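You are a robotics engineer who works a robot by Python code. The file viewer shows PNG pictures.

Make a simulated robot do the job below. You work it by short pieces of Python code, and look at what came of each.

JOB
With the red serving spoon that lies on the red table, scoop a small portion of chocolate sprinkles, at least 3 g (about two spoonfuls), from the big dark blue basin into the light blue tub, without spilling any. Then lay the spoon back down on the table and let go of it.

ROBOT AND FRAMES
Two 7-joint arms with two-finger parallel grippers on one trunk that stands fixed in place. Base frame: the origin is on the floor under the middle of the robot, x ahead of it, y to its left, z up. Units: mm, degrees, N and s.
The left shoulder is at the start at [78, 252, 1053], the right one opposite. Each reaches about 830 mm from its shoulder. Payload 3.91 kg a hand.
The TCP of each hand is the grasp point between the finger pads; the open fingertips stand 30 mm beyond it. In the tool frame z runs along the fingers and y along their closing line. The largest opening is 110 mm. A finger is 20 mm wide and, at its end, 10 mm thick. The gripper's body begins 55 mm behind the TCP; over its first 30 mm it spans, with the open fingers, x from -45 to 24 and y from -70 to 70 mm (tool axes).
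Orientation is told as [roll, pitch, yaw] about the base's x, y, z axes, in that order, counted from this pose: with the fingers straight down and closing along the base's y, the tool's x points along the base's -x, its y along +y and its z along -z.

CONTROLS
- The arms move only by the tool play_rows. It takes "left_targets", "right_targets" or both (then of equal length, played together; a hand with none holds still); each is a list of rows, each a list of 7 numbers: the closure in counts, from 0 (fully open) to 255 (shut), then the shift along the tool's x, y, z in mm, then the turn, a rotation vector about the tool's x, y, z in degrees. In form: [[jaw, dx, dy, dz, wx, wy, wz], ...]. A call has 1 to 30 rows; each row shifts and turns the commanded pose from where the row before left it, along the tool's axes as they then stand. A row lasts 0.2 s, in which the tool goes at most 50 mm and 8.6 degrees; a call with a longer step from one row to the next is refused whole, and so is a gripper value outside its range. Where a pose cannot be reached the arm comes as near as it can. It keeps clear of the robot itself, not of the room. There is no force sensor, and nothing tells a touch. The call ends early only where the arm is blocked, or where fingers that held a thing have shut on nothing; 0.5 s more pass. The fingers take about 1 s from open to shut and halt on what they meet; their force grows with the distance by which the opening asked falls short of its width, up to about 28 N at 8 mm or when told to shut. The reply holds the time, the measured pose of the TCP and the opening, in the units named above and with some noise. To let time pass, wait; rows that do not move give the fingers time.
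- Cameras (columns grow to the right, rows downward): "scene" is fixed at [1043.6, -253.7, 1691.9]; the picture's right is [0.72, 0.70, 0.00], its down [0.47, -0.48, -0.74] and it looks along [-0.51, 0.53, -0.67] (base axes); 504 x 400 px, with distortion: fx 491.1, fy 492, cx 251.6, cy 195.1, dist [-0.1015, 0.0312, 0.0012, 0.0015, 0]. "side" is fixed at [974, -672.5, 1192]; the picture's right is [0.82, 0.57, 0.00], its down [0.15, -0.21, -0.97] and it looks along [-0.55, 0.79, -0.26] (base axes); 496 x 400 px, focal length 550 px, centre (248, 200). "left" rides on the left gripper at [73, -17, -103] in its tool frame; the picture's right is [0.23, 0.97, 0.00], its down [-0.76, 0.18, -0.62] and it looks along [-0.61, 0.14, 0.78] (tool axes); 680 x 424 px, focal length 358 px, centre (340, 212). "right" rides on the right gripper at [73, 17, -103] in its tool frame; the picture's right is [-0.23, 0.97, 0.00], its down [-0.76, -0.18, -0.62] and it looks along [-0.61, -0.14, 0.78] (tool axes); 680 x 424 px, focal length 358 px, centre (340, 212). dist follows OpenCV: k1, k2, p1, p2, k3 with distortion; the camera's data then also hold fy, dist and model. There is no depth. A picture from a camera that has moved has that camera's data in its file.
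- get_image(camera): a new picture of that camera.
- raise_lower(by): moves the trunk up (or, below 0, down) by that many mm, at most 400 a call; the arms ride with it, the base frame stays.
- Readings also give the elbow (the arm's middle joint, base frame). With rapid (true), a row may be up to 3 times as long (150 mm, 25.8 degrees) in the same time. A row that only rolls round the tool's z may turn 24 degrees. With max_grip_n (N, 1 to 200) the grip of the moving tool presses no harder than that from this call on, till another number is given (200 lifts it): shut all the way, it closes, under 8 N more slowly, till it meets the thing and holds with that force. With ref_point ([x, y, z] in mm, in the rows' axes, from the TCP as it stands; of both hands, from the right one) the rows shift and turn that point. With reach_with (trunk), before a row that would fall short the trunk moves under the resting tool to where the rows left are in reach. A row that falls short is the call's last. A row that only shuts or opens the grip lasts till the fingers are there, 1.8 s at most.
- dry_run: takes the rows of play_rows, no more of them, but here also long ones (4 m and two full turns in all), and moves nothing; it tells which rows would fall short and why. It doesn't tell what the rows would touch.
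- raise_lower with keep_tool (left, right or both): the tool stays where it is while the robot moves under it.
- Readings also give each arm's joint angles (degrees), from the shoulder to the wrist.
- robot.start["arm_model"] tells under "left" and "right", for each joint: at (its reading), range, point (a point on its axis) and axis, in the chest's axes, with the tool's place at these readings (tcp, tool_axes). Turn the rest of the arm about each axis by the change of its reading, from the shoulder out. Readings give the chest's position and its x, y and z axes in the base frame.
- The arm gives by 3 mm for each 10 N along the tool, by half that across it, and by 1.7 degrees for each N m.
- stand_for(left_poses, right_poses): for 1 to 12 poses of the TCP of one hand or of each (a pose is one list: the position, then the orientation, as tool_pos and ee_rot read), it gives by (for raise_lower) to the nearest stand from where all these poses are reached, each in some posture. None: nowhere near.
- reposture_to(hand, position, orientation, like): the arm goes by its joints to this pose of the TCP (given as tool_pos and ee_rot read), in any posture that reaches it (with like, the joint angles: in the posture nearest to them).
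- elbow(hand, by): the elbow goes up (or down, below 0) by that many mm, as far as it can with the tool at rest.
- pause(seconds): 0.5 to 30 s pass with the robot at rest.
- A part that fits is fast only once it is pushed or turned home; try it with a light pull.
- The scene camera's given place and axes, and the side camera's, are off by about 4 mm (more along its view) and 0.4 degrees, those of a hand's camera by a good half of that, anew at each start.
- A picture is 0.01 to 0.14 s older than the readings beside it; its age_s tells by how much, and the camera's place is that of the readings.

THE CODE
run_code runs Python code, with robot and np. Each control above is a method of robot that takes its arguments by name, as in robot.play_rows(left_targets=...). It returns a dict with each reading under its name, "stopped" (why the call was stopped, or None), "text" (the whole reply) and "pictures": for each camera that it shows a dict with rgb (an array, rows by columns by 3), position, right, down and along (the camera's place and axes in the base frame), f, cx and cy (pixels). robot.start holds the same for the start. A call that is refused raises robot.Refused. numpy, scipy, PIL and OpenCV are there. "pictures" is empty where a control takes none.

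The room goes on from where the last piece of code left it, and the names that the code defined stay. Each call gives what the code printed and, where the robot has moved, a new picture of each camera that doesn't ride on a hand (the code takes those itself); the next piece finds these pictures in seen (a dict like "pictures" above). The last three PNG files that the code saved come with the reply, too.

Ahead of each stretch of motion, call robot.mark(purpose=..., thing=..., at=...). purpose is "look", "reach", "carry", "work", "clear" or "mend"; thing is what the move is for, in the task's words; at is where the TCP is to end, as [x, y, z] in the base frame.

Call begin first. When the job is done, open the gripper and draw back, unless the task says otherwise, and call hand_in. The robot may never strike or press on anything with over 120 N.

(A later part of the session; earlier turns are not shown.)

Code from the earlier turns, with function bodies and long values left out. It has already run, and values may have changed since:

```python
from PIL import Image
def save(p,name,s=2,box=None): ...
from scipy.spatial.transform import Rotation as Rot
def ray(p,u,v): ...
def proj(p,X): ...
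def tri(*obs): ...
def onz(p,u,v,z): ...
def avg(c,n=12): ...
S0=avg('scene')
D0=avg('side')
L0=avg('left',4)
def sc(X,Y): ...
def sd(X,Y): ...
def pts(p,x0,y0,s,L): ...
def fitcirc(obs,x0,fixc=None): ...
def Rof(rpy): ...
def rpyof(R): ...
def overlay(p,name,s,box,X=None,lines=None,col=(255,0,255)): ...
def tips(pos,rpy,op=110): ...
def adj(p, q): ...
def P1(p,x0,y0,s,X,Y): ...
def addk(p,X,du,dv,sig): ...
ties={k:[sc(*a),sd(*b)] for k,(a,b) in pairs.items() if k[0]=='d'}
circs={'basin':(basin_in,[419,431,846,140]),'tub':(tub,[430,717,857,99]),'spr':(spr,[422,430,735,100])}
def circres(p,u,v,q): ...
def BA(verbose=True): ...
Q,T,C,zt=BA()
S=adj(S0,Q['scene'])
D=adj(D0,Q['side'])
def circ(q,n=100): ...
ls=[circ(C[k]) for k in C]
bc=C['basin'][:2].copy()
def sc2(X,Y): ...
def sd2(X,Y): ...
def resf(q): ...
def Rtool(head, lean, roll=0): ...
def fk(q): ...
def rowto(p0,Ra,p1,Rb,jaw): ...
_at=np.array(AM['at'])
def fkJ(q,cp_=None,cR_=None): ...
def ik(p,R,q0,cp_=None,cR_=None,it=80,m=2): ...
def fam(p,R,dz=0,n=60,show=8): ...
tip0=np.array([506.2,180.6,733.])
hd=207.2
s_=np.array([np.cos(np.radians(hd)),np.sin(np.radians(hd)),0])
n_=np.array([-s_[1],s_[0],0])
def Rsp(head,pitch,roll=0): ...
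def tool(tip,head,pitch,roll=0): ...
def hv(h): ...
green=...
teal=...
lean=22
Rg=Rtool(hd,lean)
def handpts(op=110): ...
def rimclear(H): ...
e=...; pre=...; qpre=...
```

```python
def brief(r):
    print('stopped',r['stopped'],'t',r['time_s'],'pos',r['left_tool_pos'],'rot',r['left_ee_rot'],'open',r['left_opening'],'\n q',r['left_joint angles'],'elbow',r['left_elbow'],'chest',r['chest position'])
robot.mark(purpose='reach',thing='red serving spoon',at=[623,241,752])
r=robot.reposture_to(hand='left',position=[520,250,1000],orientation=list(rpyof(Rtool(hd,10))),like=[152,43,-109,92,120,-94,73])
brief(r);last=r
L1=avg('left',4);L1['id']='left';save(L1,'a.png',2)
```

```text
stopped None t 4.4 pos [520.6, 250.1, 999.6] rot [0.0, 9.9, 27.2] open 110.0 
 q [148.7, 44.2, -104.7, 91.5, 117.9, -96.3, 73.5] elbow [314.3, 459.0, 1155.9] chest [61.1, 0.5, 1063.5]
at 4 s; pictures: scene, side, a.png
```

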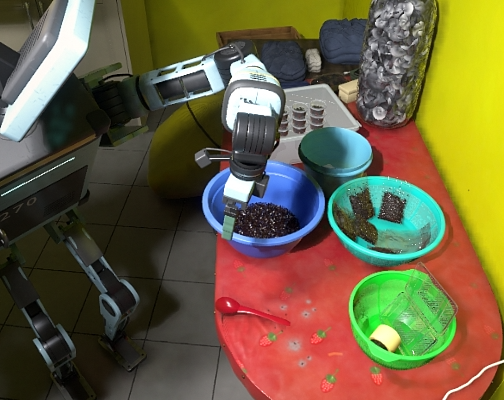

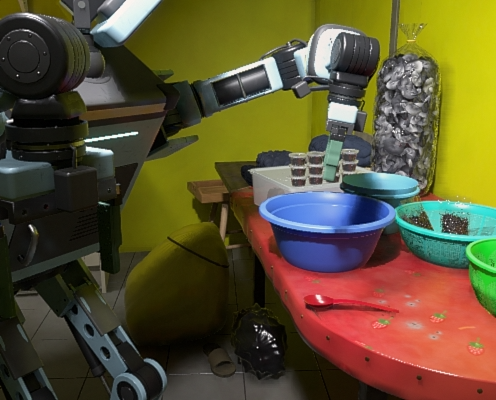

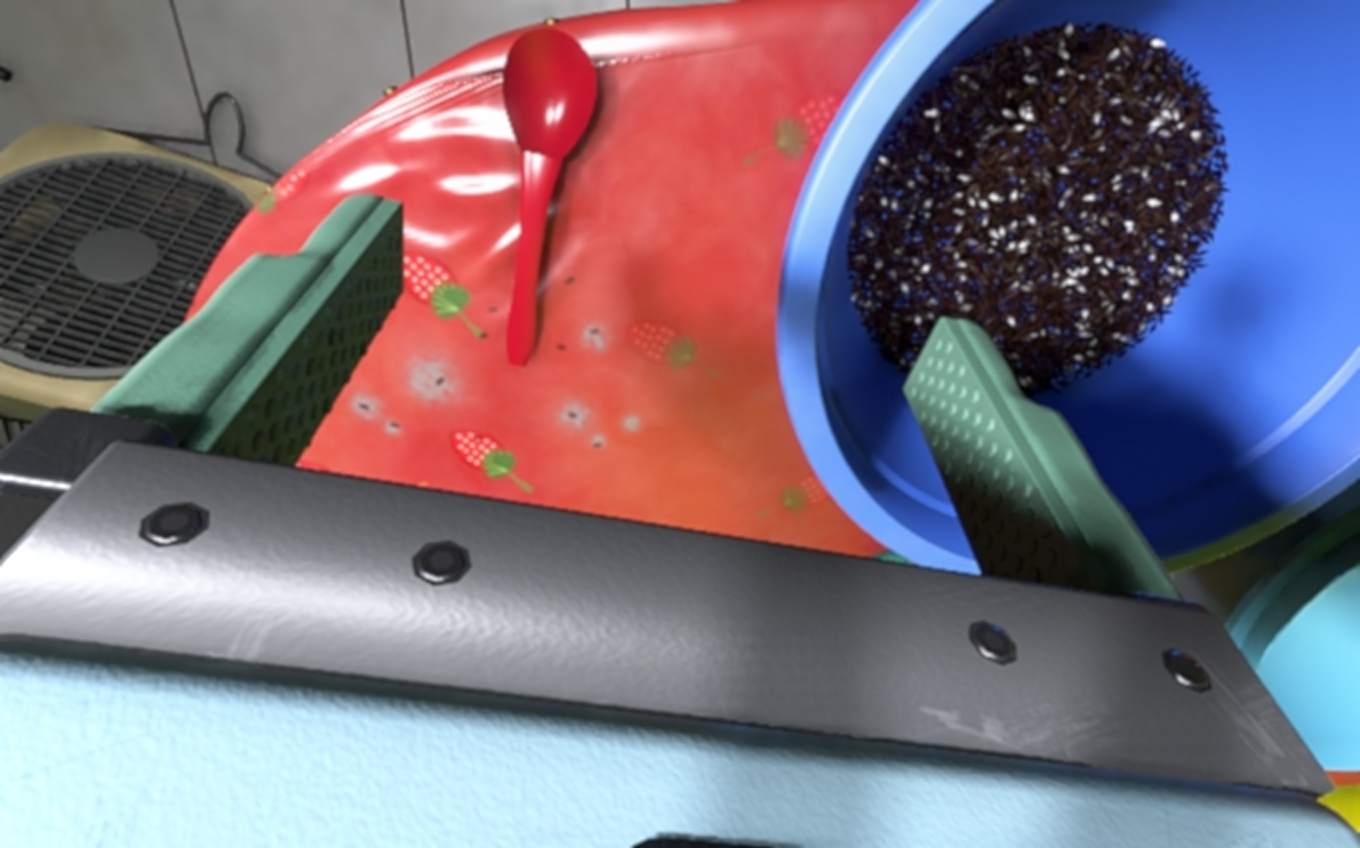

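```python
L1a=adj(L1,Q['left'])
overlay(L1a,'a.png',6,(160,0,340,240),np.array(list(T.values())))
overlay(L1a,'b.png',4,(380,0,680,300),None,ls)
S1=avg('scene');S1['id']='scene';D1=avg('side');D1['id']='side'
TL1=tips(r['left_tool_pos'],r['left_ee_rot'])
overlay(adj(S1,Q['scene']),'t1.png',12,(210,180,280,250),TL1);overlay(adj(D1,Q['side']),'t2.png',12,(300,130,370,200),TL1)
Image.fromarray(np.hstack([np.array(Image.open('t1.png')),np.array(Image.open('t2.png'))])).save('c.png')
import os
os.remove('t1.png');os.remove('t2.png')
Image.open('a.png').copy().save('a.png');Image.open('b.png').copy().save('b.png')
```

```text
at 4 s; pictures: c.png, a.png, b.png
```

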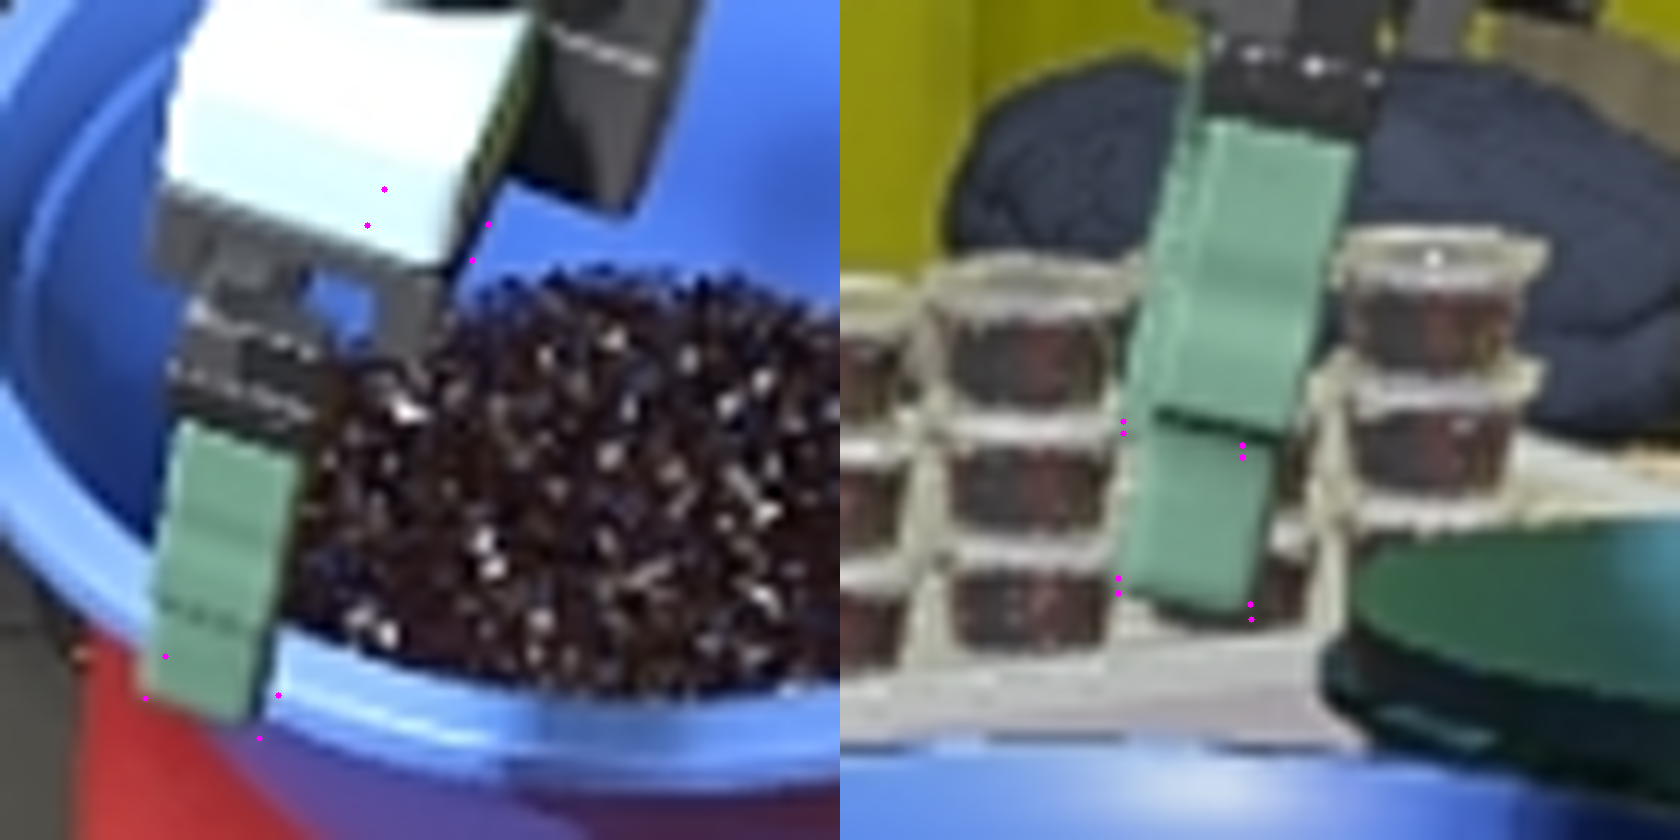

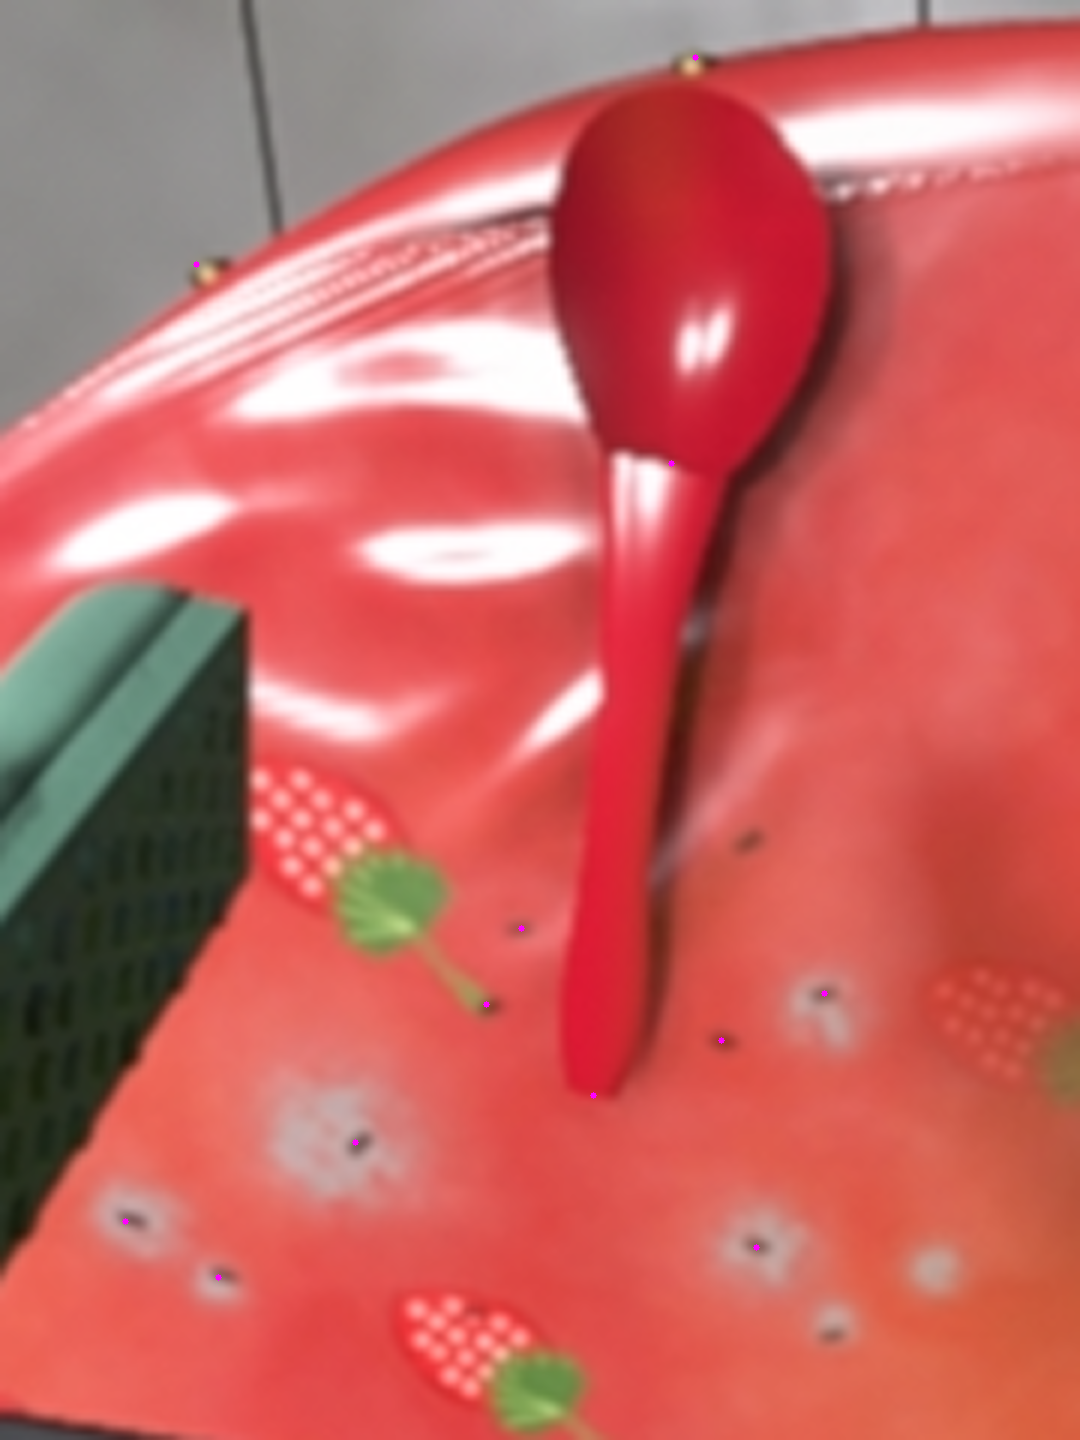

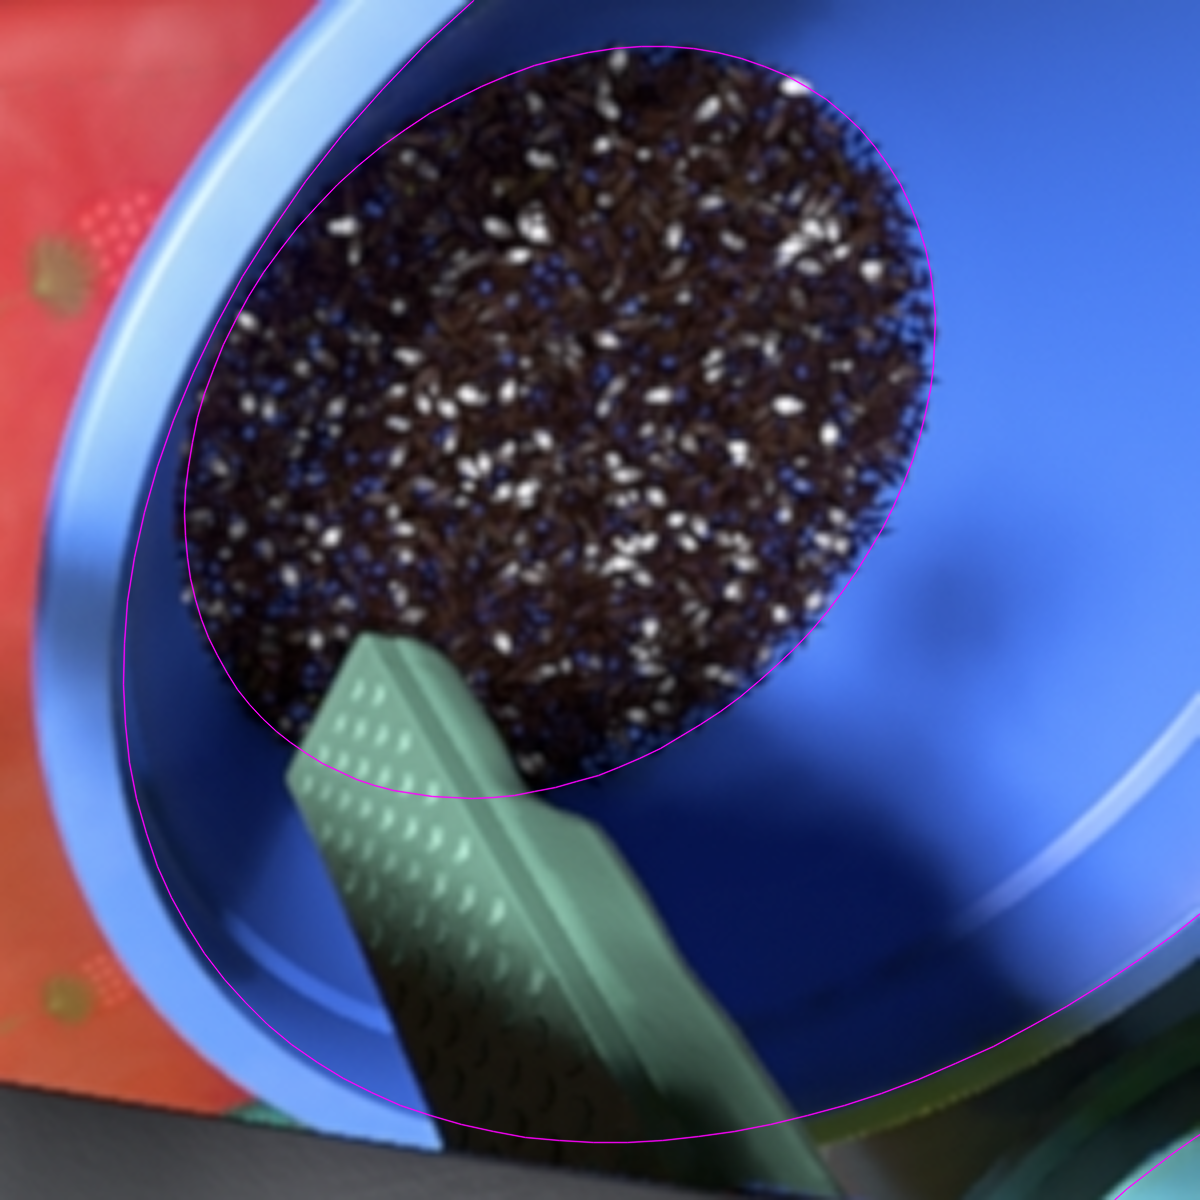

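```python
for k,a in {'d1':(827,993),'d2':(758,1244),'d3':(360,1142),'d4':(132,1219),'d5':(222,1277),'d6':(488,1005),'d7':(520,929),'d8':(723,1041),'neck':(668,462),'hend':(595,1094),'nail1':(692,64),'nail2':(210,270)}.items():
    ties[k].append(P1(L1,160,0,6,*a))
circs['spr'][0].extend(pts(L1,380,0,4,[(178,520),(195,400),(245,295),(310,205),(400,130),(520,72),(650,48),(790,78),(870,150),(922,250),(932,380),(888,530),(820,622),(700,725),(600,777),(235,705),(190,610)]))
circs['basin'][0].extend(pts(L1,380,0,4,[(460,0),(330,130),(230,280),(150,460),(113,650),(130,820),(220,990),(350,1088),(900,1072),(1100,982),(1190,920)]))
Q,T,C,zt=BA()
S=adj(S0,Q['scene']);D=adj(D0,Q['side']);L=adj(L0,Q['left']);L1a=adj(L1,Q['left']);bc=C['basin'][:2].copy();tc=C['tub'][:2].copy()
E=[]
for a,b,z in [((550,250),(830,272),14),((606,452),(728,474),13),((602,600),(686,610),14),((597,720),(667,728),12),((585,840),(652,847),8),((566,960),(647,968),3),((562,1040),(640,1046),1.5)]:
    A_=onz(*P1(L1a,160,0,6,*a),zt+z);B_=onz(*P1(L1a,160,0,6,*b),zt+z);E.append((A_+B_)/2)
    print('w',round((A_-tip0)@s_),round((B_-tip0)@s_),round((A_-tip0)@n_,1),round((B_-tip0)@n_,1))
print(onz(*P1(L1a,160,0,6,695,86),zt+14))
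```

```text
rms 0.5717874314901986 table 717.9950055520454 1.05425790629439
scene [ 1.06 -0.04  7.24  0.17  0.11  0.15]
side [ 3.49  2.4  -2.24 -0.24 -0.16 -0.03]
left [ 1.11 -0.18  1.24 -0.13  0.01  0.05]
d1 [621.  286.  717.9] [0.8 1.  1.1]
d2 [674.6 308.6 717.9] [0.9 1.  1.1]
d3 [705.4 232.9 717.9] [0.9 1.  1.1]
d4 [749.4 206.5 717.9] [0.9 1.  1.1]
d5 [749.5 227.2 717.8] [0.9 1.  1.1]
d6 [663.9 236.7 718.2] [0.9 1.  1.1]
d7 [646.8 233.3 718.3] [0.9 0.9 1.1]
d8 [641.6 276.2 718.1] [0.9 1.  1.1]
nail2 [588.  127.4 700.3] [1.3 1.5 1.7]
nail1 [509.  172.7 701. ] [1.3 1.3 1.6]
neck [557.5 206.5 731.8] [1.2 1.3 1.5]
hend [666.4 263.2 719.5] [1.3 1.9 2. ]
basin [421.4 432.6 842.6 140.8] [0.8 0.7 0.8 0.4]
tub [432.  723.8 852.7  99.8] [1.  1.7 1.3 0.6]
spr [422.2 432.8 732.8 100. ] [0.9 0.8 1.3 0.4]
w -30 -23 22.9 -20.9
w -58 -57 10.7 -9.5
w -82 -80 8.3 -5.8
w -103 -102 7.0 -5.2
w -127 -125 6.9 -5.2
w -153 -151 8.3 -6.9
w -170 -168 7.4 -7.6
[509.41068065 178.02211081 731.99500555]
at 4 s; pictures: none, as the robot has not moved
```

```python
from scipy.spatial.transform import Slerp
from scipy.interpolate import PchipInterpolator
tip0=tip0+n_*0.7;tip0[2]=zt+14
Rg=Rtool(hd,22);g=tip0-s_*122;g[2]=zt+5.8;pg=g-Rg[:,2]*30
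cmd=[np.array([520.,250,1000]),Rtool(hd,10)]
def mkrows(poses,jaws,start=None):
    p,R=start or cmd;rows=[]
    if np.isscalar(jaws): jaws=[jaws]*len(poses)
    for (p1,R1),j in zip(poses,jaws):
        rows.append([float(a) for a in rowto(p,R,np.array(p1,float),R1,j)]);p,R=np.array(p1,float),R1
    return rows
def go(poses,jaws,check=True,**kw):
    global cmd,last
    rows=mkrows(poses,jaws)
    if check:
        t=robot.dry_run(left_targets=rows)['text']
        if 'every row is in reach' not in t: print('DRY:',t);return None
    r=robot.play_rows(left_targets=rows,**kw);brief(r);last=r
    cmd=[np.array(poses[-1][0],float),poses[-1][1]]
    print(' err',(np.array(r['left_tool_pos'])-cmd[0]).round(1),Rot.from_matrix(Rof(r['left_ee_rot'])@cmd[1].T).as_rotvec(degrees=True).round(2))
    return r
def ease(n): 
    t=np.arange(1,n+1)/n;return .35*t+.65*t*t*(3-2*t)
def slerp(Ra,Rb,t): return Slerp([0,1],Rot.from_matrix([Ra,Rb]))(min(max(t,0),1)).as_matrix()
def bez(Pts,t):
    Pts=[np.array(a,float) for a in Pts]
    while len(Pts)>1: Pts=[a+(b-a)*t for a,b in zip(Pts,Pts[1:])]
    return Pts[0]
pp=pg+[0,0,35]
n=13
poses=[(bez([cmd[0],pp+[-5,0,110],pp],t),slerp(cmd[1],Rg,t)) for t in ease(n)]
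jaws=list(np.linspace(0,163,n+1)[1:].round())
print(pg,robot.dry_run(left_targets=mkrows(poses+[(pg,Rg)],jaws+[163]))['text'])
if 'every row' in robot.dry_run(left_targets=mkrows(poses+[(pg,Rg)],jaws+[163]))['text']:
    robot.mark(purpose='reach',thing='red serving spoon',at=[float(a) for a in pg.round()])
    r=go(poses,jaws)
    L2=avg('left',4);L2['id']='left';L2a=adj(L2,Q['left'])
    overlay(L2a,'a.png',2,None,np.r_[np.array([T[k] for k in T if k[0] in 'dh']),[g+[0,0,5]]])
```

```text
[625.02420322 240.88031256 751.61052119] every row is in reach
stopped None t 7.5 pos [625.9, 240.8, 787.3] rot [0.2, 22.0, 27.2] open 40.1 
 q [120.0, 22.1, -105.4, 43.6, 116.2, -92.0, 46.2] elbow [397.8, 349.8, 1029.4] chest [62.2, -1.0, 1062.3]
 err [ 0.9 -0.1  0.7] [ 0.16  0.08 -0.07]
at 7 s; pictures: scene, side, a.png
```

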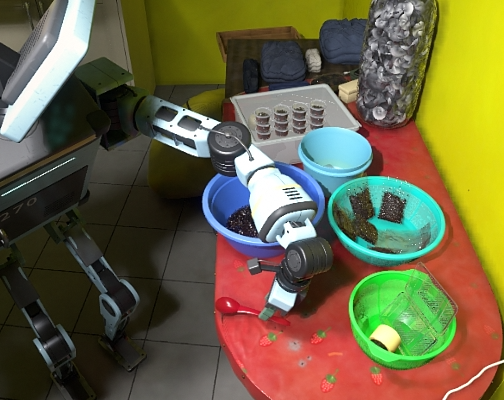

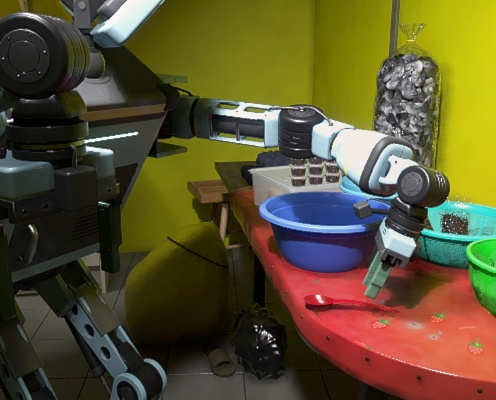

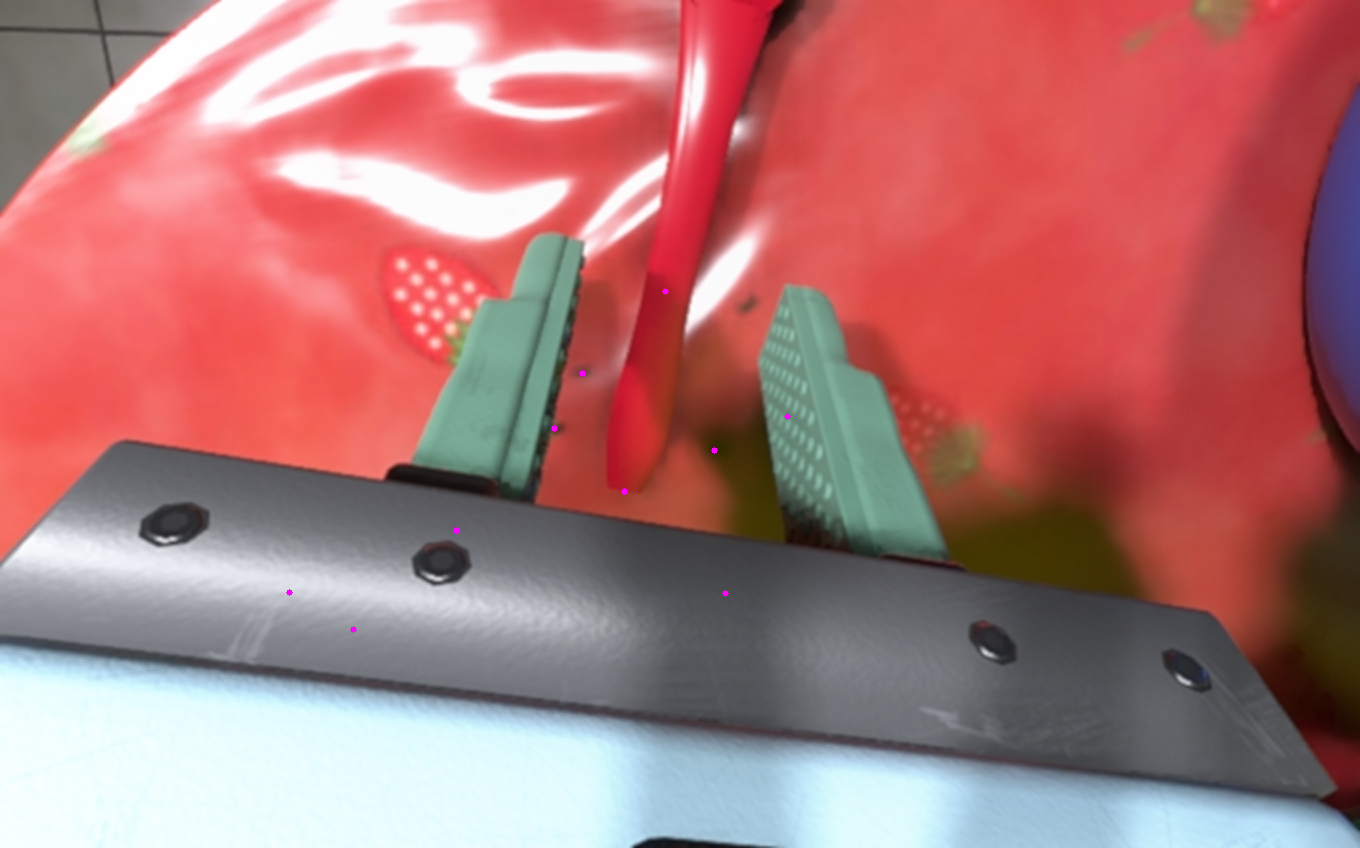

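```python
def meas(n=8):
    Ls=[robot.get_image(camera='side') for i in range(n)]
    if 'left_tool_pos' not in Ls[0]: print(Ls[0].keys());return np.array(last['left_tool_pos']),Rof(last['left_ee_rot'])
    return np.mean([l['left_tool_pos'] for l in Ls],0),Rot.from_matrix([Rof(l['left_ee_rot']) for l in Ls]).mean().as_matrix()
m=meas();print(m[0],rpyof(m[1]))
cmd[0]=m[0]
poses=[(cmd[0]+(pg-cmd[0])*t,Rg) for t in ease(5)]+[(pg,Rg)]
r=go(poses,[163,170,180,190,195,255])
L3=avg('left',4);L3['id']='left';L3a=adj(L3,Q['left']);m3=meas();print(m3[0],rpyof(m3[1]))
S3=adj(avg('scene'),Q['scene']);D3=adj(avg('side'),Q['side'])
overlay(L3a,'a.png',2,None,np.r_[np.array([T[k] for k in T if k[0] in 'dh'])])
overlay(D3,'b.png',10,(295,260,455,350),np.array([tip0,T['neck'],T['hend']]))
overlay(S3,'c.png',10,(205,280,345,380),np.array([tip0,T['neck'],T['hend']]))
```

```text
dict_keys(['stopped', 'text', 'taken', 'pictures'])
[625.9 240.8 787.3] [ 0.2 22.  27.2]
stopped None t 9.3 pos [624.1, 240.7, 751.6] rot [0.0, 22.0, 27.1] open 12.6 
 q [116.6, 20.2, -106.9, 39.6, 116.8, -89.2, 43.4] elbow [399.9, 340.2, 1011.8] chest [62.2, -0.7, 1064.2]
 err [-0.9 -0.2 -0. ] [-0.   0.  -0.1]
dict_keys(['stopped', 'text', 'taken', 'pictures'])
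[624.1 240.7 751.6] [ 0.  22.  27.1]
at 9 s; pictures: scene, side, a.png, b.png, c.png
```

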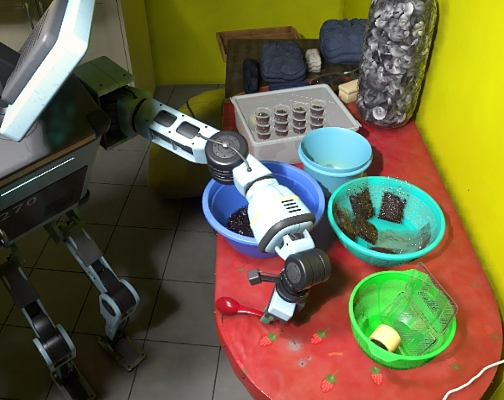

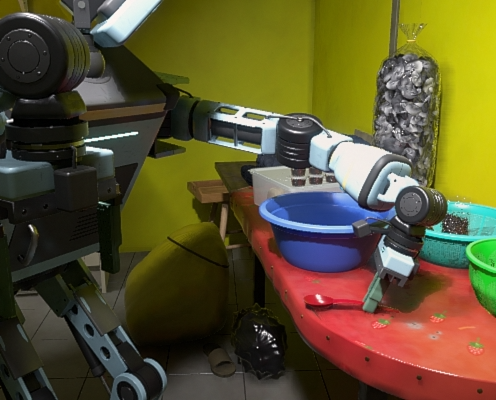

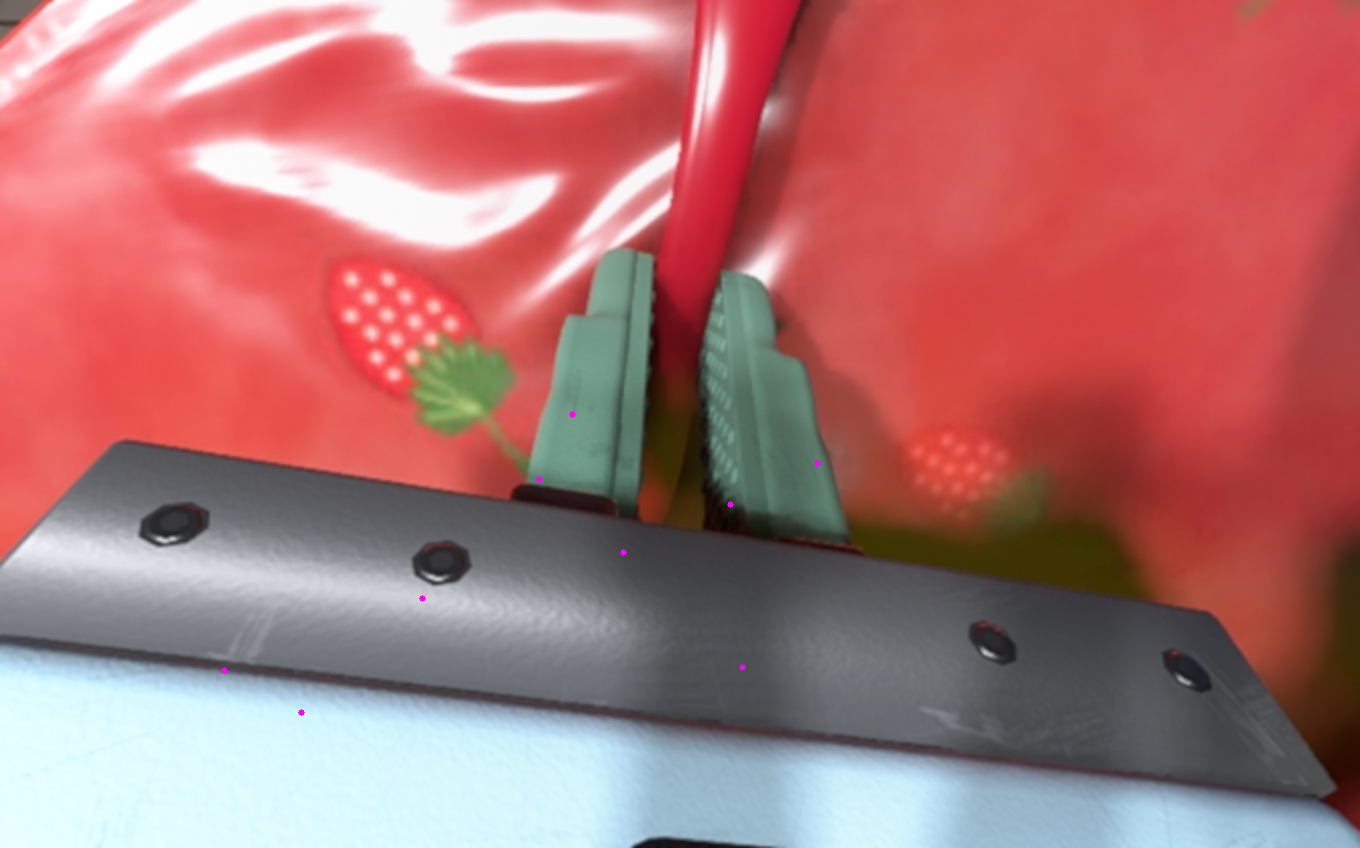

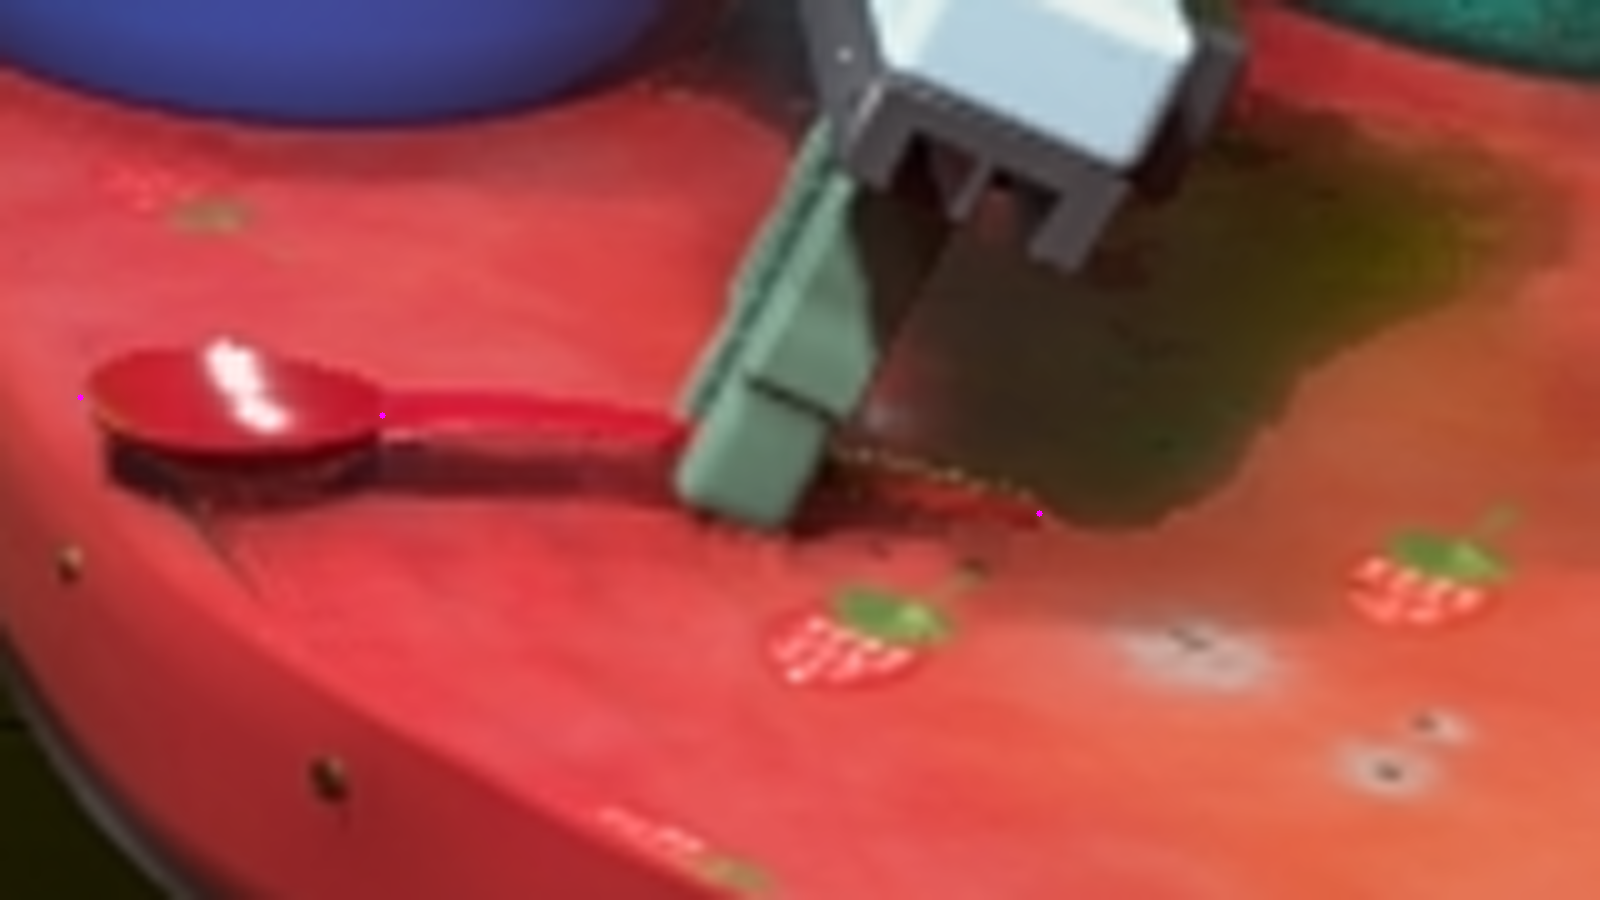

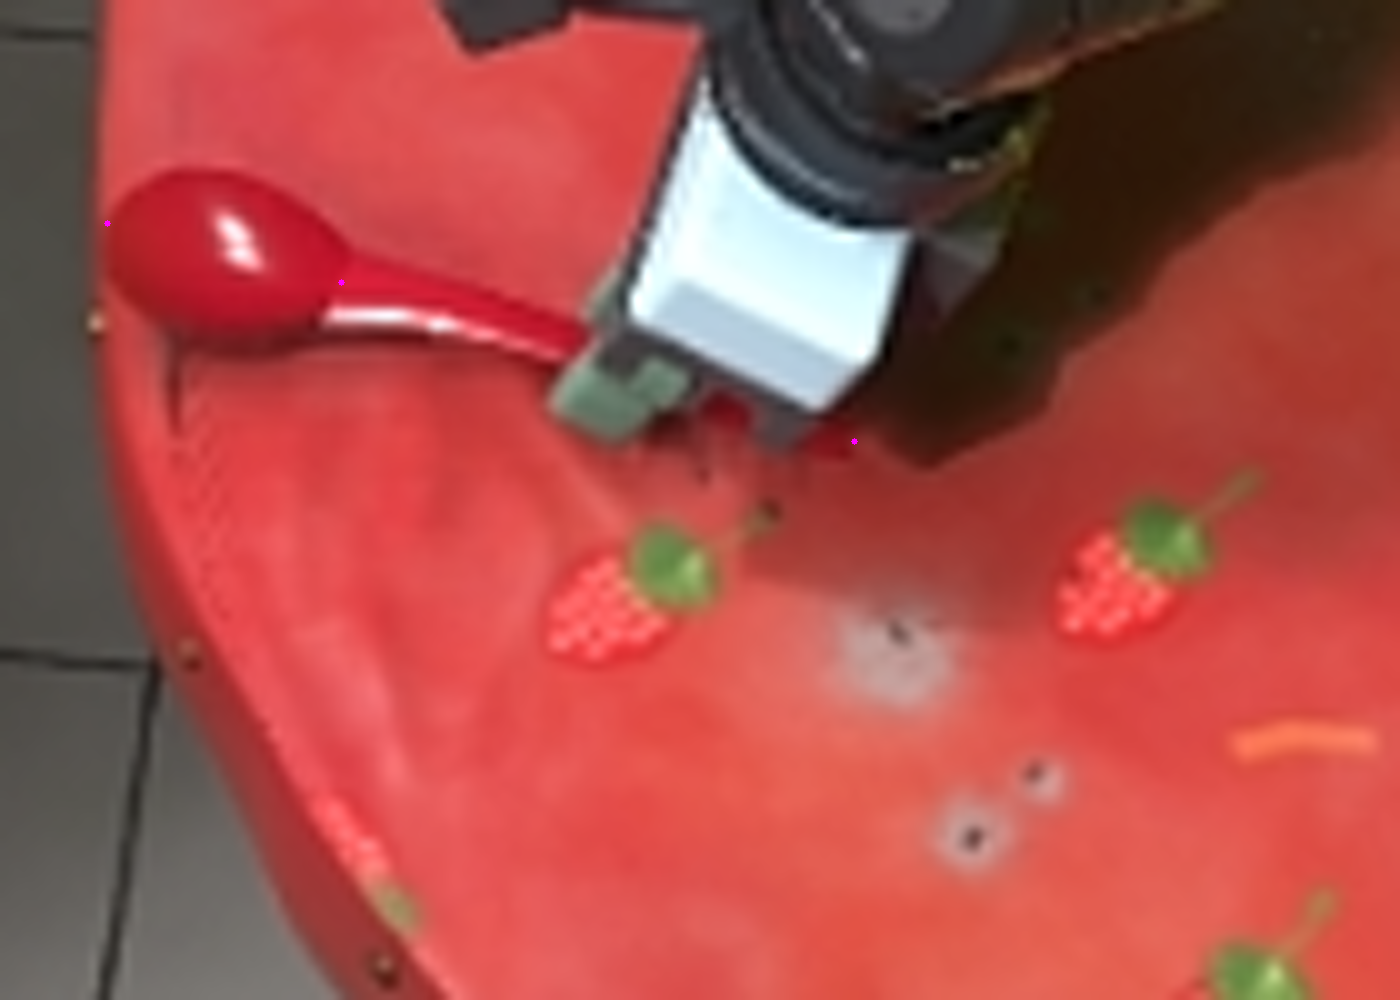

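```python
pG=np.array(last['left_tool_pos']);RG=Rof(last['left_ee_rot'])
cmd=[pG.copy(),Rg]
tipG=tip0-s_*1.2
Rst=Rsp(hd,0).T@Rg;pst=Rsp(hd,0).T@(pG-tipG);print(pst)
th=np.linspace(0,2*np.pi,37)
rimS=np.c_[-28+28*np.cos(th),22*np.sin(th),0*th]
bowlS=np.array([[-28+28*k*np.cos(a),22*k*np.sin(a),-1-13*(1-k*k)] for k in np.linspace(0,1,11) for a in th[:-1]])
hx=np.array([-57,-74,-89,-104,-119,-134,-149,-164,-179]);hz=np.array([14.2,15.6,15.5,14.4,12.3,9.4,5.9,3.2,1.8])-14.5
handleS=np.array([[x,y,z-1.5] for x,z in zip(hx,hz) for y in(-7,7)])
hlineS=np.c_[hx,0*hx,hz]
prof={'basin':(bc,[(0,721),(86,721),(94,724.5),(97.5,728.5),(100,732.5),(104,740),(108,750),(112,760),(119,780),(126,800),(140,843),(156,843),(157,835),(132,800),(112,750),(95,720)]),
 'tub':(tc,[(0,722),(70,722),(99,853),(102,853),(109,836),(75,720)]),
 'teal':(np.array([669,626]),[(0,800),(148,816),(110,720)]),'green':(np.array([859,387]),[(0,860),(113,833),(90,720)]),
 'cup1':(np.array([228,636]),[(0,918),(30,918),(30,820)]),'cup2':(np.array([255,684]),[(0,918),(30,918),(30,820)]),'cup3':(np.array([283,732]),[(0,918),(30,918),(30,820)]),'cup4':(np.array([311,785]),[(0,918),(30,918),(30,820)])}
def dist(H,k):
    c,pl=prof[k];pl=np.array(pl,float);X=np.c_[np.linalg.norm(H[:,:2]-c,axis=1),H[:,2]];best=1e9
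    for a,b in zip(pl,pl[1:]):
        t=np.clip((X-a)@(b-a)/((b-a)@(b-a)),0,1);best=min(best,np.linalg.norm(X-a-t[:,None]*(b-a),axis=1).min())
    return best
def spoonof(p,R):
    Rs=R@Rst.T;return p-Rs@pst,Rs
def report(poses,q0=None):
    q=np.array(q0 if q0 is not None else last['left_joint angles']);rows=mkrows(poses,255)
    for (p,R),row in zip(poses,rows):
        t,Rs=spoonof(p,R);q,e,Ps=ik(p,R,q);out=[]
        for H in (t+bowlS@Rs.T,t+handleS@Rs.T,p+handpts(12)@R.T):
            d={k:dist(H,k) for k in prof};k=min(d,key=d.get);out.append('%s %.1f z%.0f'%(k,d[k],H[:,2].min()))
        print(t.round(),Rot.from_matrix(Rs).as_euler('ZYX',degrees=True).round(),'|',' | '.join(out),'| step %.0f %.1f'%(np.linalg.norm(row[1:4]),np.linalg.norm(row[4:])),q.round().astype(int),round(e),'elb',round(Ps[3,2]))
def path(keys,vmax=35,wmax=6.5,n=None,easef=ease):
    K=np.array(keys,float)
    def cost(A):
        Pp=[tool(a[:3],*a[3:]) for a in A]
        return np.r_[0,np.cumsum([max(np.linalg.norm(b[0]-a[0])/vmax,np.linalg.norm(kb[:3]-ka[:3])/vmax,np.degrees(Rot.from_matrix(a[1].T@b[1]).magnitude())/wmax) for a,b,ka,kb in zip(Pp,Pp[1:],A,A[1:])])]
    u=cost(K);f=PchipInterpolator(u,K);uu=np.linspace(0,u[-1],200);c=cost(f(uu))
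    n=n or int(np.ceil(c[-1]*1.33))
    return [tool(a[:3],*a[3:]) for a in f(np.interp(easef(n)*c[-1],c,uu))]
def low(pitch): return -(bowlS@Rsp(0,pitch).T)[:,2].min()
print([(p_,round(low(p_),1)) for p_ in range(0,61,5)])
def B(s,z,pitch,h=180,lat=0,roll=0): return list(bc+hv(h)*s+hv(h+90)*lat)+[z,h,pitch,roll]
kG=list(tipG)+[hd,0,0]
keys=[kG,list(tipG+[-3,3,70])+[hd,3,0],[492,225,868,203,12,0],[462,330,880,192,28,0],[440,420,825,182,48,0],B(-25,752,55)]
poses=path(keys,vmax=42);print(len(poses));report(poses)
print(robot.dry_run(left_targets=mkrows(poses,255))['text'])
sk=[B(-25,752,55),B(-18,729,54),B(-2,724,49),B(25,724.3,41),B(50,725,34),B(72,725.7,30),B(86,726.5,28),B(93.5,731,23),B(99.5,738,15),B(104,748,7),B(107,759,0),B(106,775,-3)]
sp=path(sk,vmax=9,wmax=4.5,n=30)
old=cmd;cmd=list(poses[-1]);report(sp,[130,70,-105,100,85,-60,30]);cmd=old
```

```text
[-131.13377583   -0.26207843   19.60499445]
[(0, np.float64(14.0)), (5, np.float64(11.6)), (10, np.float64(9.4)), (15, np.float64(7.3)), (20, np.float64(5.5)), (25, np.float64(3.8)), (30, np.float64(2.5)), (35, np.float64(1.4)), (40, np.float64(0.9)), (45, np.float64(0.7)), (50, np.float64(0.6)), (55, np.float64(0.6)), (60, np.float64(0.5))]
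17
[507. 181. 745.] [-153.    0.    0.] | basin 121.5 z732 | green 133.3 z732 | basin 57.1 z734 | step 14 0.3 [ 118   21 -107   42  117  -90   45] 0 elb 1019
[507. 181. 764.] [-153.    1.    0.] | basin 109.9 z751 | basin 122.6 z753 | basin 56.1 z754 | step 20 0.6 [ 121   23 -107   46  117  -90   47] 0 elb 1032
[506. 182. 787.] [-153.    2.    0.] | basin 95.4 z774 | basin 108.8 z779 | basin 60.6 z780 | step 26 1.2 [ 124   25 -107   50  117  -91   50] 0 elb 1048
[504. 185. 813.] [-153.    4.    0.] | basin 81.6 z801 | basin 96.3 z810 | basin 76.0 z809 | step 30 1.8 [ 127   27 -107   55  116  -91   52] 0 elb 1067
[500. 197. 839.] [-154.    6.    0.] | basin 68.0 z828 | basin 84.4 z844 | basin 85.2 z842 | step 34 2.9 [ 131   30 -107   60  115  -92   54] 0 elb 1088
[494. 216. 863.] [-156.   10.    0.] | basin 54.9 z854 | basin 73.0 z872 | basin 79.6 z875 | step 37 4.4 [ 136   34 -107   66  113  -92   54] 0 elb 1109
[486. 246. 873.] [-159.   16.    0.] | basin 38.9 z866 | basin 59.1 z886 | basin 74.1 z896 | step 32 6.0 [ 139   39 -107   74  109  -91   54] 0 elb 1123
[476. 281. 877.] [-163.   20.    0.] | basin 29.6 z872 | basin 53.4 z896 | basin 73.4 z911 | step 33 6.2 [ 143   45 -108   82  105  -90   52] 0 elb 1131
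[466. 316. 880.] [-166.   26.    0.] | basin 34.3 z876 | basin 59.7 z903 | basin 80.4 z923 | step 32 6.2 [ 146   51 -108   89  101  -88   49] 0 elb 1134
[458. 345. 878.] [-170.   31.    0.] | basin 46.7 z876 | basin 65.7 z906 | basin 88.3 z931 | step 28 6.2 [ 148   57 -108   96   97  -86   47] 0 elb 1131
[451. 372. 869.] [-173.   36.    0.] | basin 59.7 z868 | basin 71.6 z901 | basin 87.6 z931 | step 25 6.0 [ 149   64 -108  102   93  -83   45] 0 elb 1121
[444. 396. 854.] [-175.   41.    0.] | basin 72.0 z853 | basin 77.6 z890 | basin 83.0 z924 | step 24 5.7 [ 150   71 -108  108   88  -80   42] 0 elb 1107
[441. 414. 835.] [-177.   46.    0.] | basin 80.5 z835 | basin 78.5 z875 | basin 76.9 z912 | step 23 5.2 [ 149   77 -109  113   83  -75   40] 0 elb 1091
[440. 425. 811.] [-179.   50.    0.] | basin 78.6 z810 | basin 69.6 z853 | basin 64.6 z893 | step 23 4.4 [ 148   81 -110  117   78  -70   39] 0 elb 1076
[442. 430. 786.] [-179.   53.    0.] | basin 64.2 z785 | basin 55.2 z830 | basin 47.8 z871 | step 23 2.5 [ 145   84 -112  119   74  -65   40] 0 elb 1067
[445. 432. 766.] [-180.   54.    0.] | basin 44.3 z765 | basin 42.6 z811 | basin 36.1 z853 | step 18 1.6 [ 144   85 -113  120   70  -61   41] 0 elb 1062
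[446. 433. 752.] [180.  55.   0.] | basin 30.4 z751 | basin 32.9 z798 | basin 30.6 z840 | step 13 1.0 [ 142   85 -115  120   67  -58   42] 0 elb 1059
every row is in reach
[446. 433. 749.] [180.  55.   0.] | basin 27.6 z749 | basin 30.8 z795 | basin 29.8 z837 | step 3 0.0 [ 133   85 -106  120   67  -59   41] 0 elb 1055
[446. 433. 746.] [180.  55.   0.] | basin 24.1 z745 | basin 28.5 z791 | basin 28.9 z834 | step 4 0.0 [ 133   85 -106  120   66  -58   42] 0 elb 1054
[445. 433. 741.] [180.  55.   0.] | basin 19.8 z741 | basin 26.2 z787 | basin 28.1 z829 | step 4 0.1 [ 132   85 -106  120   66  -58   42] 0 elb 1054
[444. 433. 737.] [180.  55.   0.] | basin 15.0 z736 | basin 23.4 z782 | basin 27.5 z824 | step 5 0.2 [ 132   85 -107  120   65  -57   42] 0 elb 1053
[441. 433. 732.] [180.  54.   0.] | basin 9.9 z731 | basin 19.8 z777 | basin 27.5 z819 | step 6 0.4 [ 131   85 -107  120   65  -57   43] 0 elb 1052
[437. 433. 727.] [180.  53.   0.] | basin 5.7 z727 | basin 18.2 z772 | basin 28.5 z813 | step 6 1.0 [ 131   85 -107  120   65  -57   42] 0 elb 1052
[430. 433. 725.] [180.  51.   0.] | basin 3.4 z724 | basin 14.9 z768 | basin 29.6 z809 | step 5 2.1 [ 131   85 -107  119   67  -58   41] 0 elb 1052
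[423. 433. 724.] [180.  49.   0.] | basin 2.3 z723 | basin 11.8 z766 | basin 31.4 z804 | step 5 2.3 [ 131   84 -108  118   69  -60   40] 0 elb 1053
[416. 433. 724.] [180.  47.   0.] | basin 2.3 z723 | basin 12.2 z764 | basin 34.0 z801 | step 4 2.3 [ 131   83 -108  118   71  -62   39] 0 elb 1054
[407. 433. 724.] [180.  44.   0.] | basin 2.4 z723 | basin 13.5 z763 | basin 36.9 z798 | step 5 2.4 [ 131   83 -108  117   73  -63   39] 0 elb 1054
[399. 433. 724.] [180.  42.   0.] | basin 2.5 z724 | basin 15.1 z761 | basin 40.1 z795 | step 5 2.4 [ 131   82 -108  116   75  -65   38] 0 elb 1055
[390. 433. 724.] [180.  39.   0.] | basin 2.5 z724 | basin 16.9 z759 | basin 43.5 z791 | step 6 2.5 [ 131   82 -108  116   77  -67   37] 0 elb 1055
[382. 433. 725.] [180.  37.   0.] | basin 2.5 z723 | basin 19.0 z757 | basin 47.1 z787 | step 6 2.6 [ 131   81 -108  115   78  -68   36] 0 elb 1055
[373. 433. 725.] [180.  34.   0.] | basin 2.4 z723 | basin 22.0 z756 | basin 48.3 z784 | step 6 2.3 [ 131   80 -108  114   80  -70   36] 0 elb 1055
[364. 433. 725.] [180.  32.   0.] | basin 2.3 z723 | basin 26.3 z754 | basin 47.7 z781 | step 7 1.8 [ 131   80 -109  114   81  -71   35] 0 elb 1055
[355. 433. 725.] [180.  31.   0.] | basin 2.2 z723 | basin 31.3 z753 | basin 48.3 z778 | step 7 1.6 [ 131   81 -109  114   82  -72   35] 0 elb 1055
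[346. 433. 726.] [180.  30.   0.] | basin 2.2 z723 | basin 31.4 z752 | basin 50.0 z777 | step 7 1.3 [ 131   81 -109  115   82  -73   35] 0 elb 1054
[337. 433. 726.] [180.  28.   0.] | basin 2.4 z723 | basin 30.9 z752 | basin 52.5 z775 | step 7 1.1 [ 131   81 -109  115   82  -74   35] 0 elb 1054
[330. 433. 729.] [180.  25.   0.] | basin 4.4 z725 | basin 30.6 z752 | basin 49.4 z772 | step 5 3.5 [ 131   80 -109  114   85  -76   34] 0 elb 1055
[326. 433. 733.] [180.  21.   0.] | basin 3.8 z728 | basin 30.4 z751 | basin 43.9 z767 | step 5 4.2 [ 130   77 -110  110   88  -79   33] 0 elb 1055
[323. 433. 736.] [180.  17.   0.] | basin 3.0 z730 | basin 30.0 z751 | basin 37.9 z762 | step 5 4.0 [ 130   75 -110  107   90  -81   32] 0 elb 1056
[321. 433. 740.] [180.  13.   0.] | basin 2.7 z732 | basin 30.3 z751 | basin 32.5 z757 | step 4 3.9 [ 129   72 -111  104   93  -83   30] 0 elb 1056
[319. 433. 745.] [180.   9.   0.] | basin 2.7 z735 | basin 31.3 z752 | basin 27.8 z754 | step 3 3.7 [ 128   70 -111  101   95  -85   29] 0 elb 1056
[317. 433. 750.] [180.   6.   0.] | basin 2.7 z738 | basin 31.7 z753 | basin 23.7 z751 | step 3 3.4 [ 128   68 -112   98   97  -87   28] 0 elb 1055
[315. 433. 754.] [180.   3.   0.] | basin 2.8 z741 | basin 26.8 z748 | basin 20.2 z748 | step 3 3.2 [ 127   66 -112   95   99  -89   27] 0 elb 1054
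[314. 433. 759.] [180.  -0.   0.] | basin 4.0 z745 | basin 23.8 z745 | basin 17.8 z747 | step 1 2.6 [ 127   65 -112   93  101  -91   26] 0 elb 1053
[314. 433. 764.] [180.  -1.   0.] | basin 5.8 z750 | basin 24.4 z745 | basin 16.9 z749 | step 2 1.4 [ 127   64 -112   92  102  -92   26] 0 elb 1053
[315. 433. 769.] [180.  -2.   0.] | basin 7.4 z753 | basin 25.9 z747 | basin 16.5 z751 | step 2 0.9 [ 127   63 -112   91  102  -93   25] 0 elb 1053
[315. 433. 772.] [180.  -3.   0.] | basin 8.9 z757 | basin 28.1 z749 | basin 16.7 z754 | step 3 0.5 [ 127   63 -112   91  103  -94   25] 0 elb 1054
[315. 433. 775.] [180.  -3.   0.] | basin 10.2 z760 | basin 30.5 z751 | basin 17.0 z756 | step 2 0.1 [ 127   63 -112   90  103  -94   25] 0 elb 1055
at 9 s; pictures: scene, side
```

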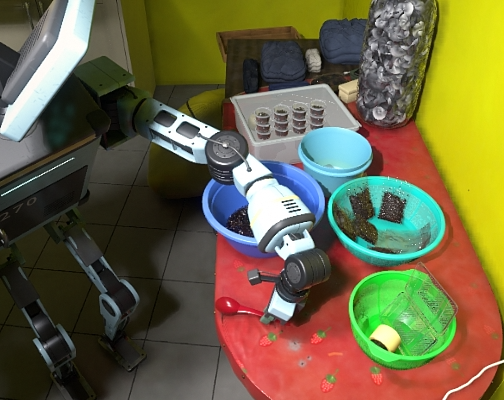

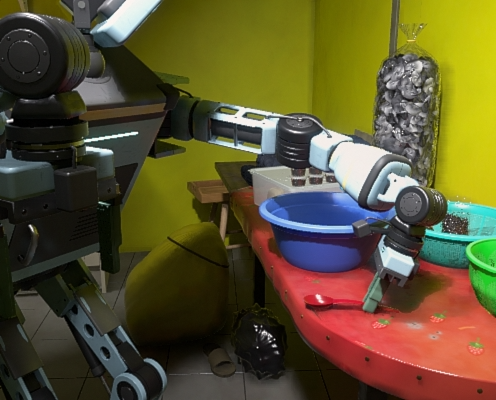

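```python
keys=[kG,list(tipG+[-3,3,70])+[hd,3,0],[492,225,870,203,12,0],[462,330,882,192,28,0],[434,420,825,182,46,0],B(-14,750,52)]
poses=path(keys,vmax=42)
robot.mark(purpose='carry',thing='red serving spoon',at=[float(a) for a in poses[-1][0].round()])
r=go(poses,255)
def look(s=12,half=45,n=10):
    global Sx,Dx,Lx
    Sx=adj(avg('scene',n),Q['scene']);Dx=adj(avg('side',n),Q['side']);Lx=adj(avg('left',4),Q['left'])
    t,Rs=spoonof(np.array(last['left_tool_pos']),Rof(last['left_ee_rot']));print('tip',t.round(1),Rot.from_matrix(Rs).as_euler('ZYX',degrees=True).round(1))
    X=t+np.r_[rimS[::3],hlineS]@Rs.T
    for p,nm in((Sx,'a.png'),(Dx,'b.png')):
        u,v=proj(p,t+Rs@[-50,0,0])[0].round().astype(int)
        overlay(p,nm,s,(max(u-half-10,0),v-half,u+half+10,v+half),X,col=(0,255,0))
    overlay(Lx,'c.png',2,None,X[-8:],[circ(C['spr']),circ(C['basin'])] if t[1]<560 and t[2]<800 and False else None,col=(0,255,0))
look()
```

```text
stopped None t 13.1 pos [500.0, 432.9, 865.2] rot [-0.1, -30.0, 0.0] open 12.5 
 q [139.4, 85.1, -111.7, 119.6, 69.9, -60.6, 40.1] elbow [135.4, 579.1, 1057.2] chest [62.3, -0.7, 1063.8]
 err [-0.7  0.  -0.2] [-0.09  0.   -0.05]
tip [434.7 432.5 749.8] [-179.9   52.     0.1]
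at 13 s; pictures: scene, side, a.png, b.png, c.png
```

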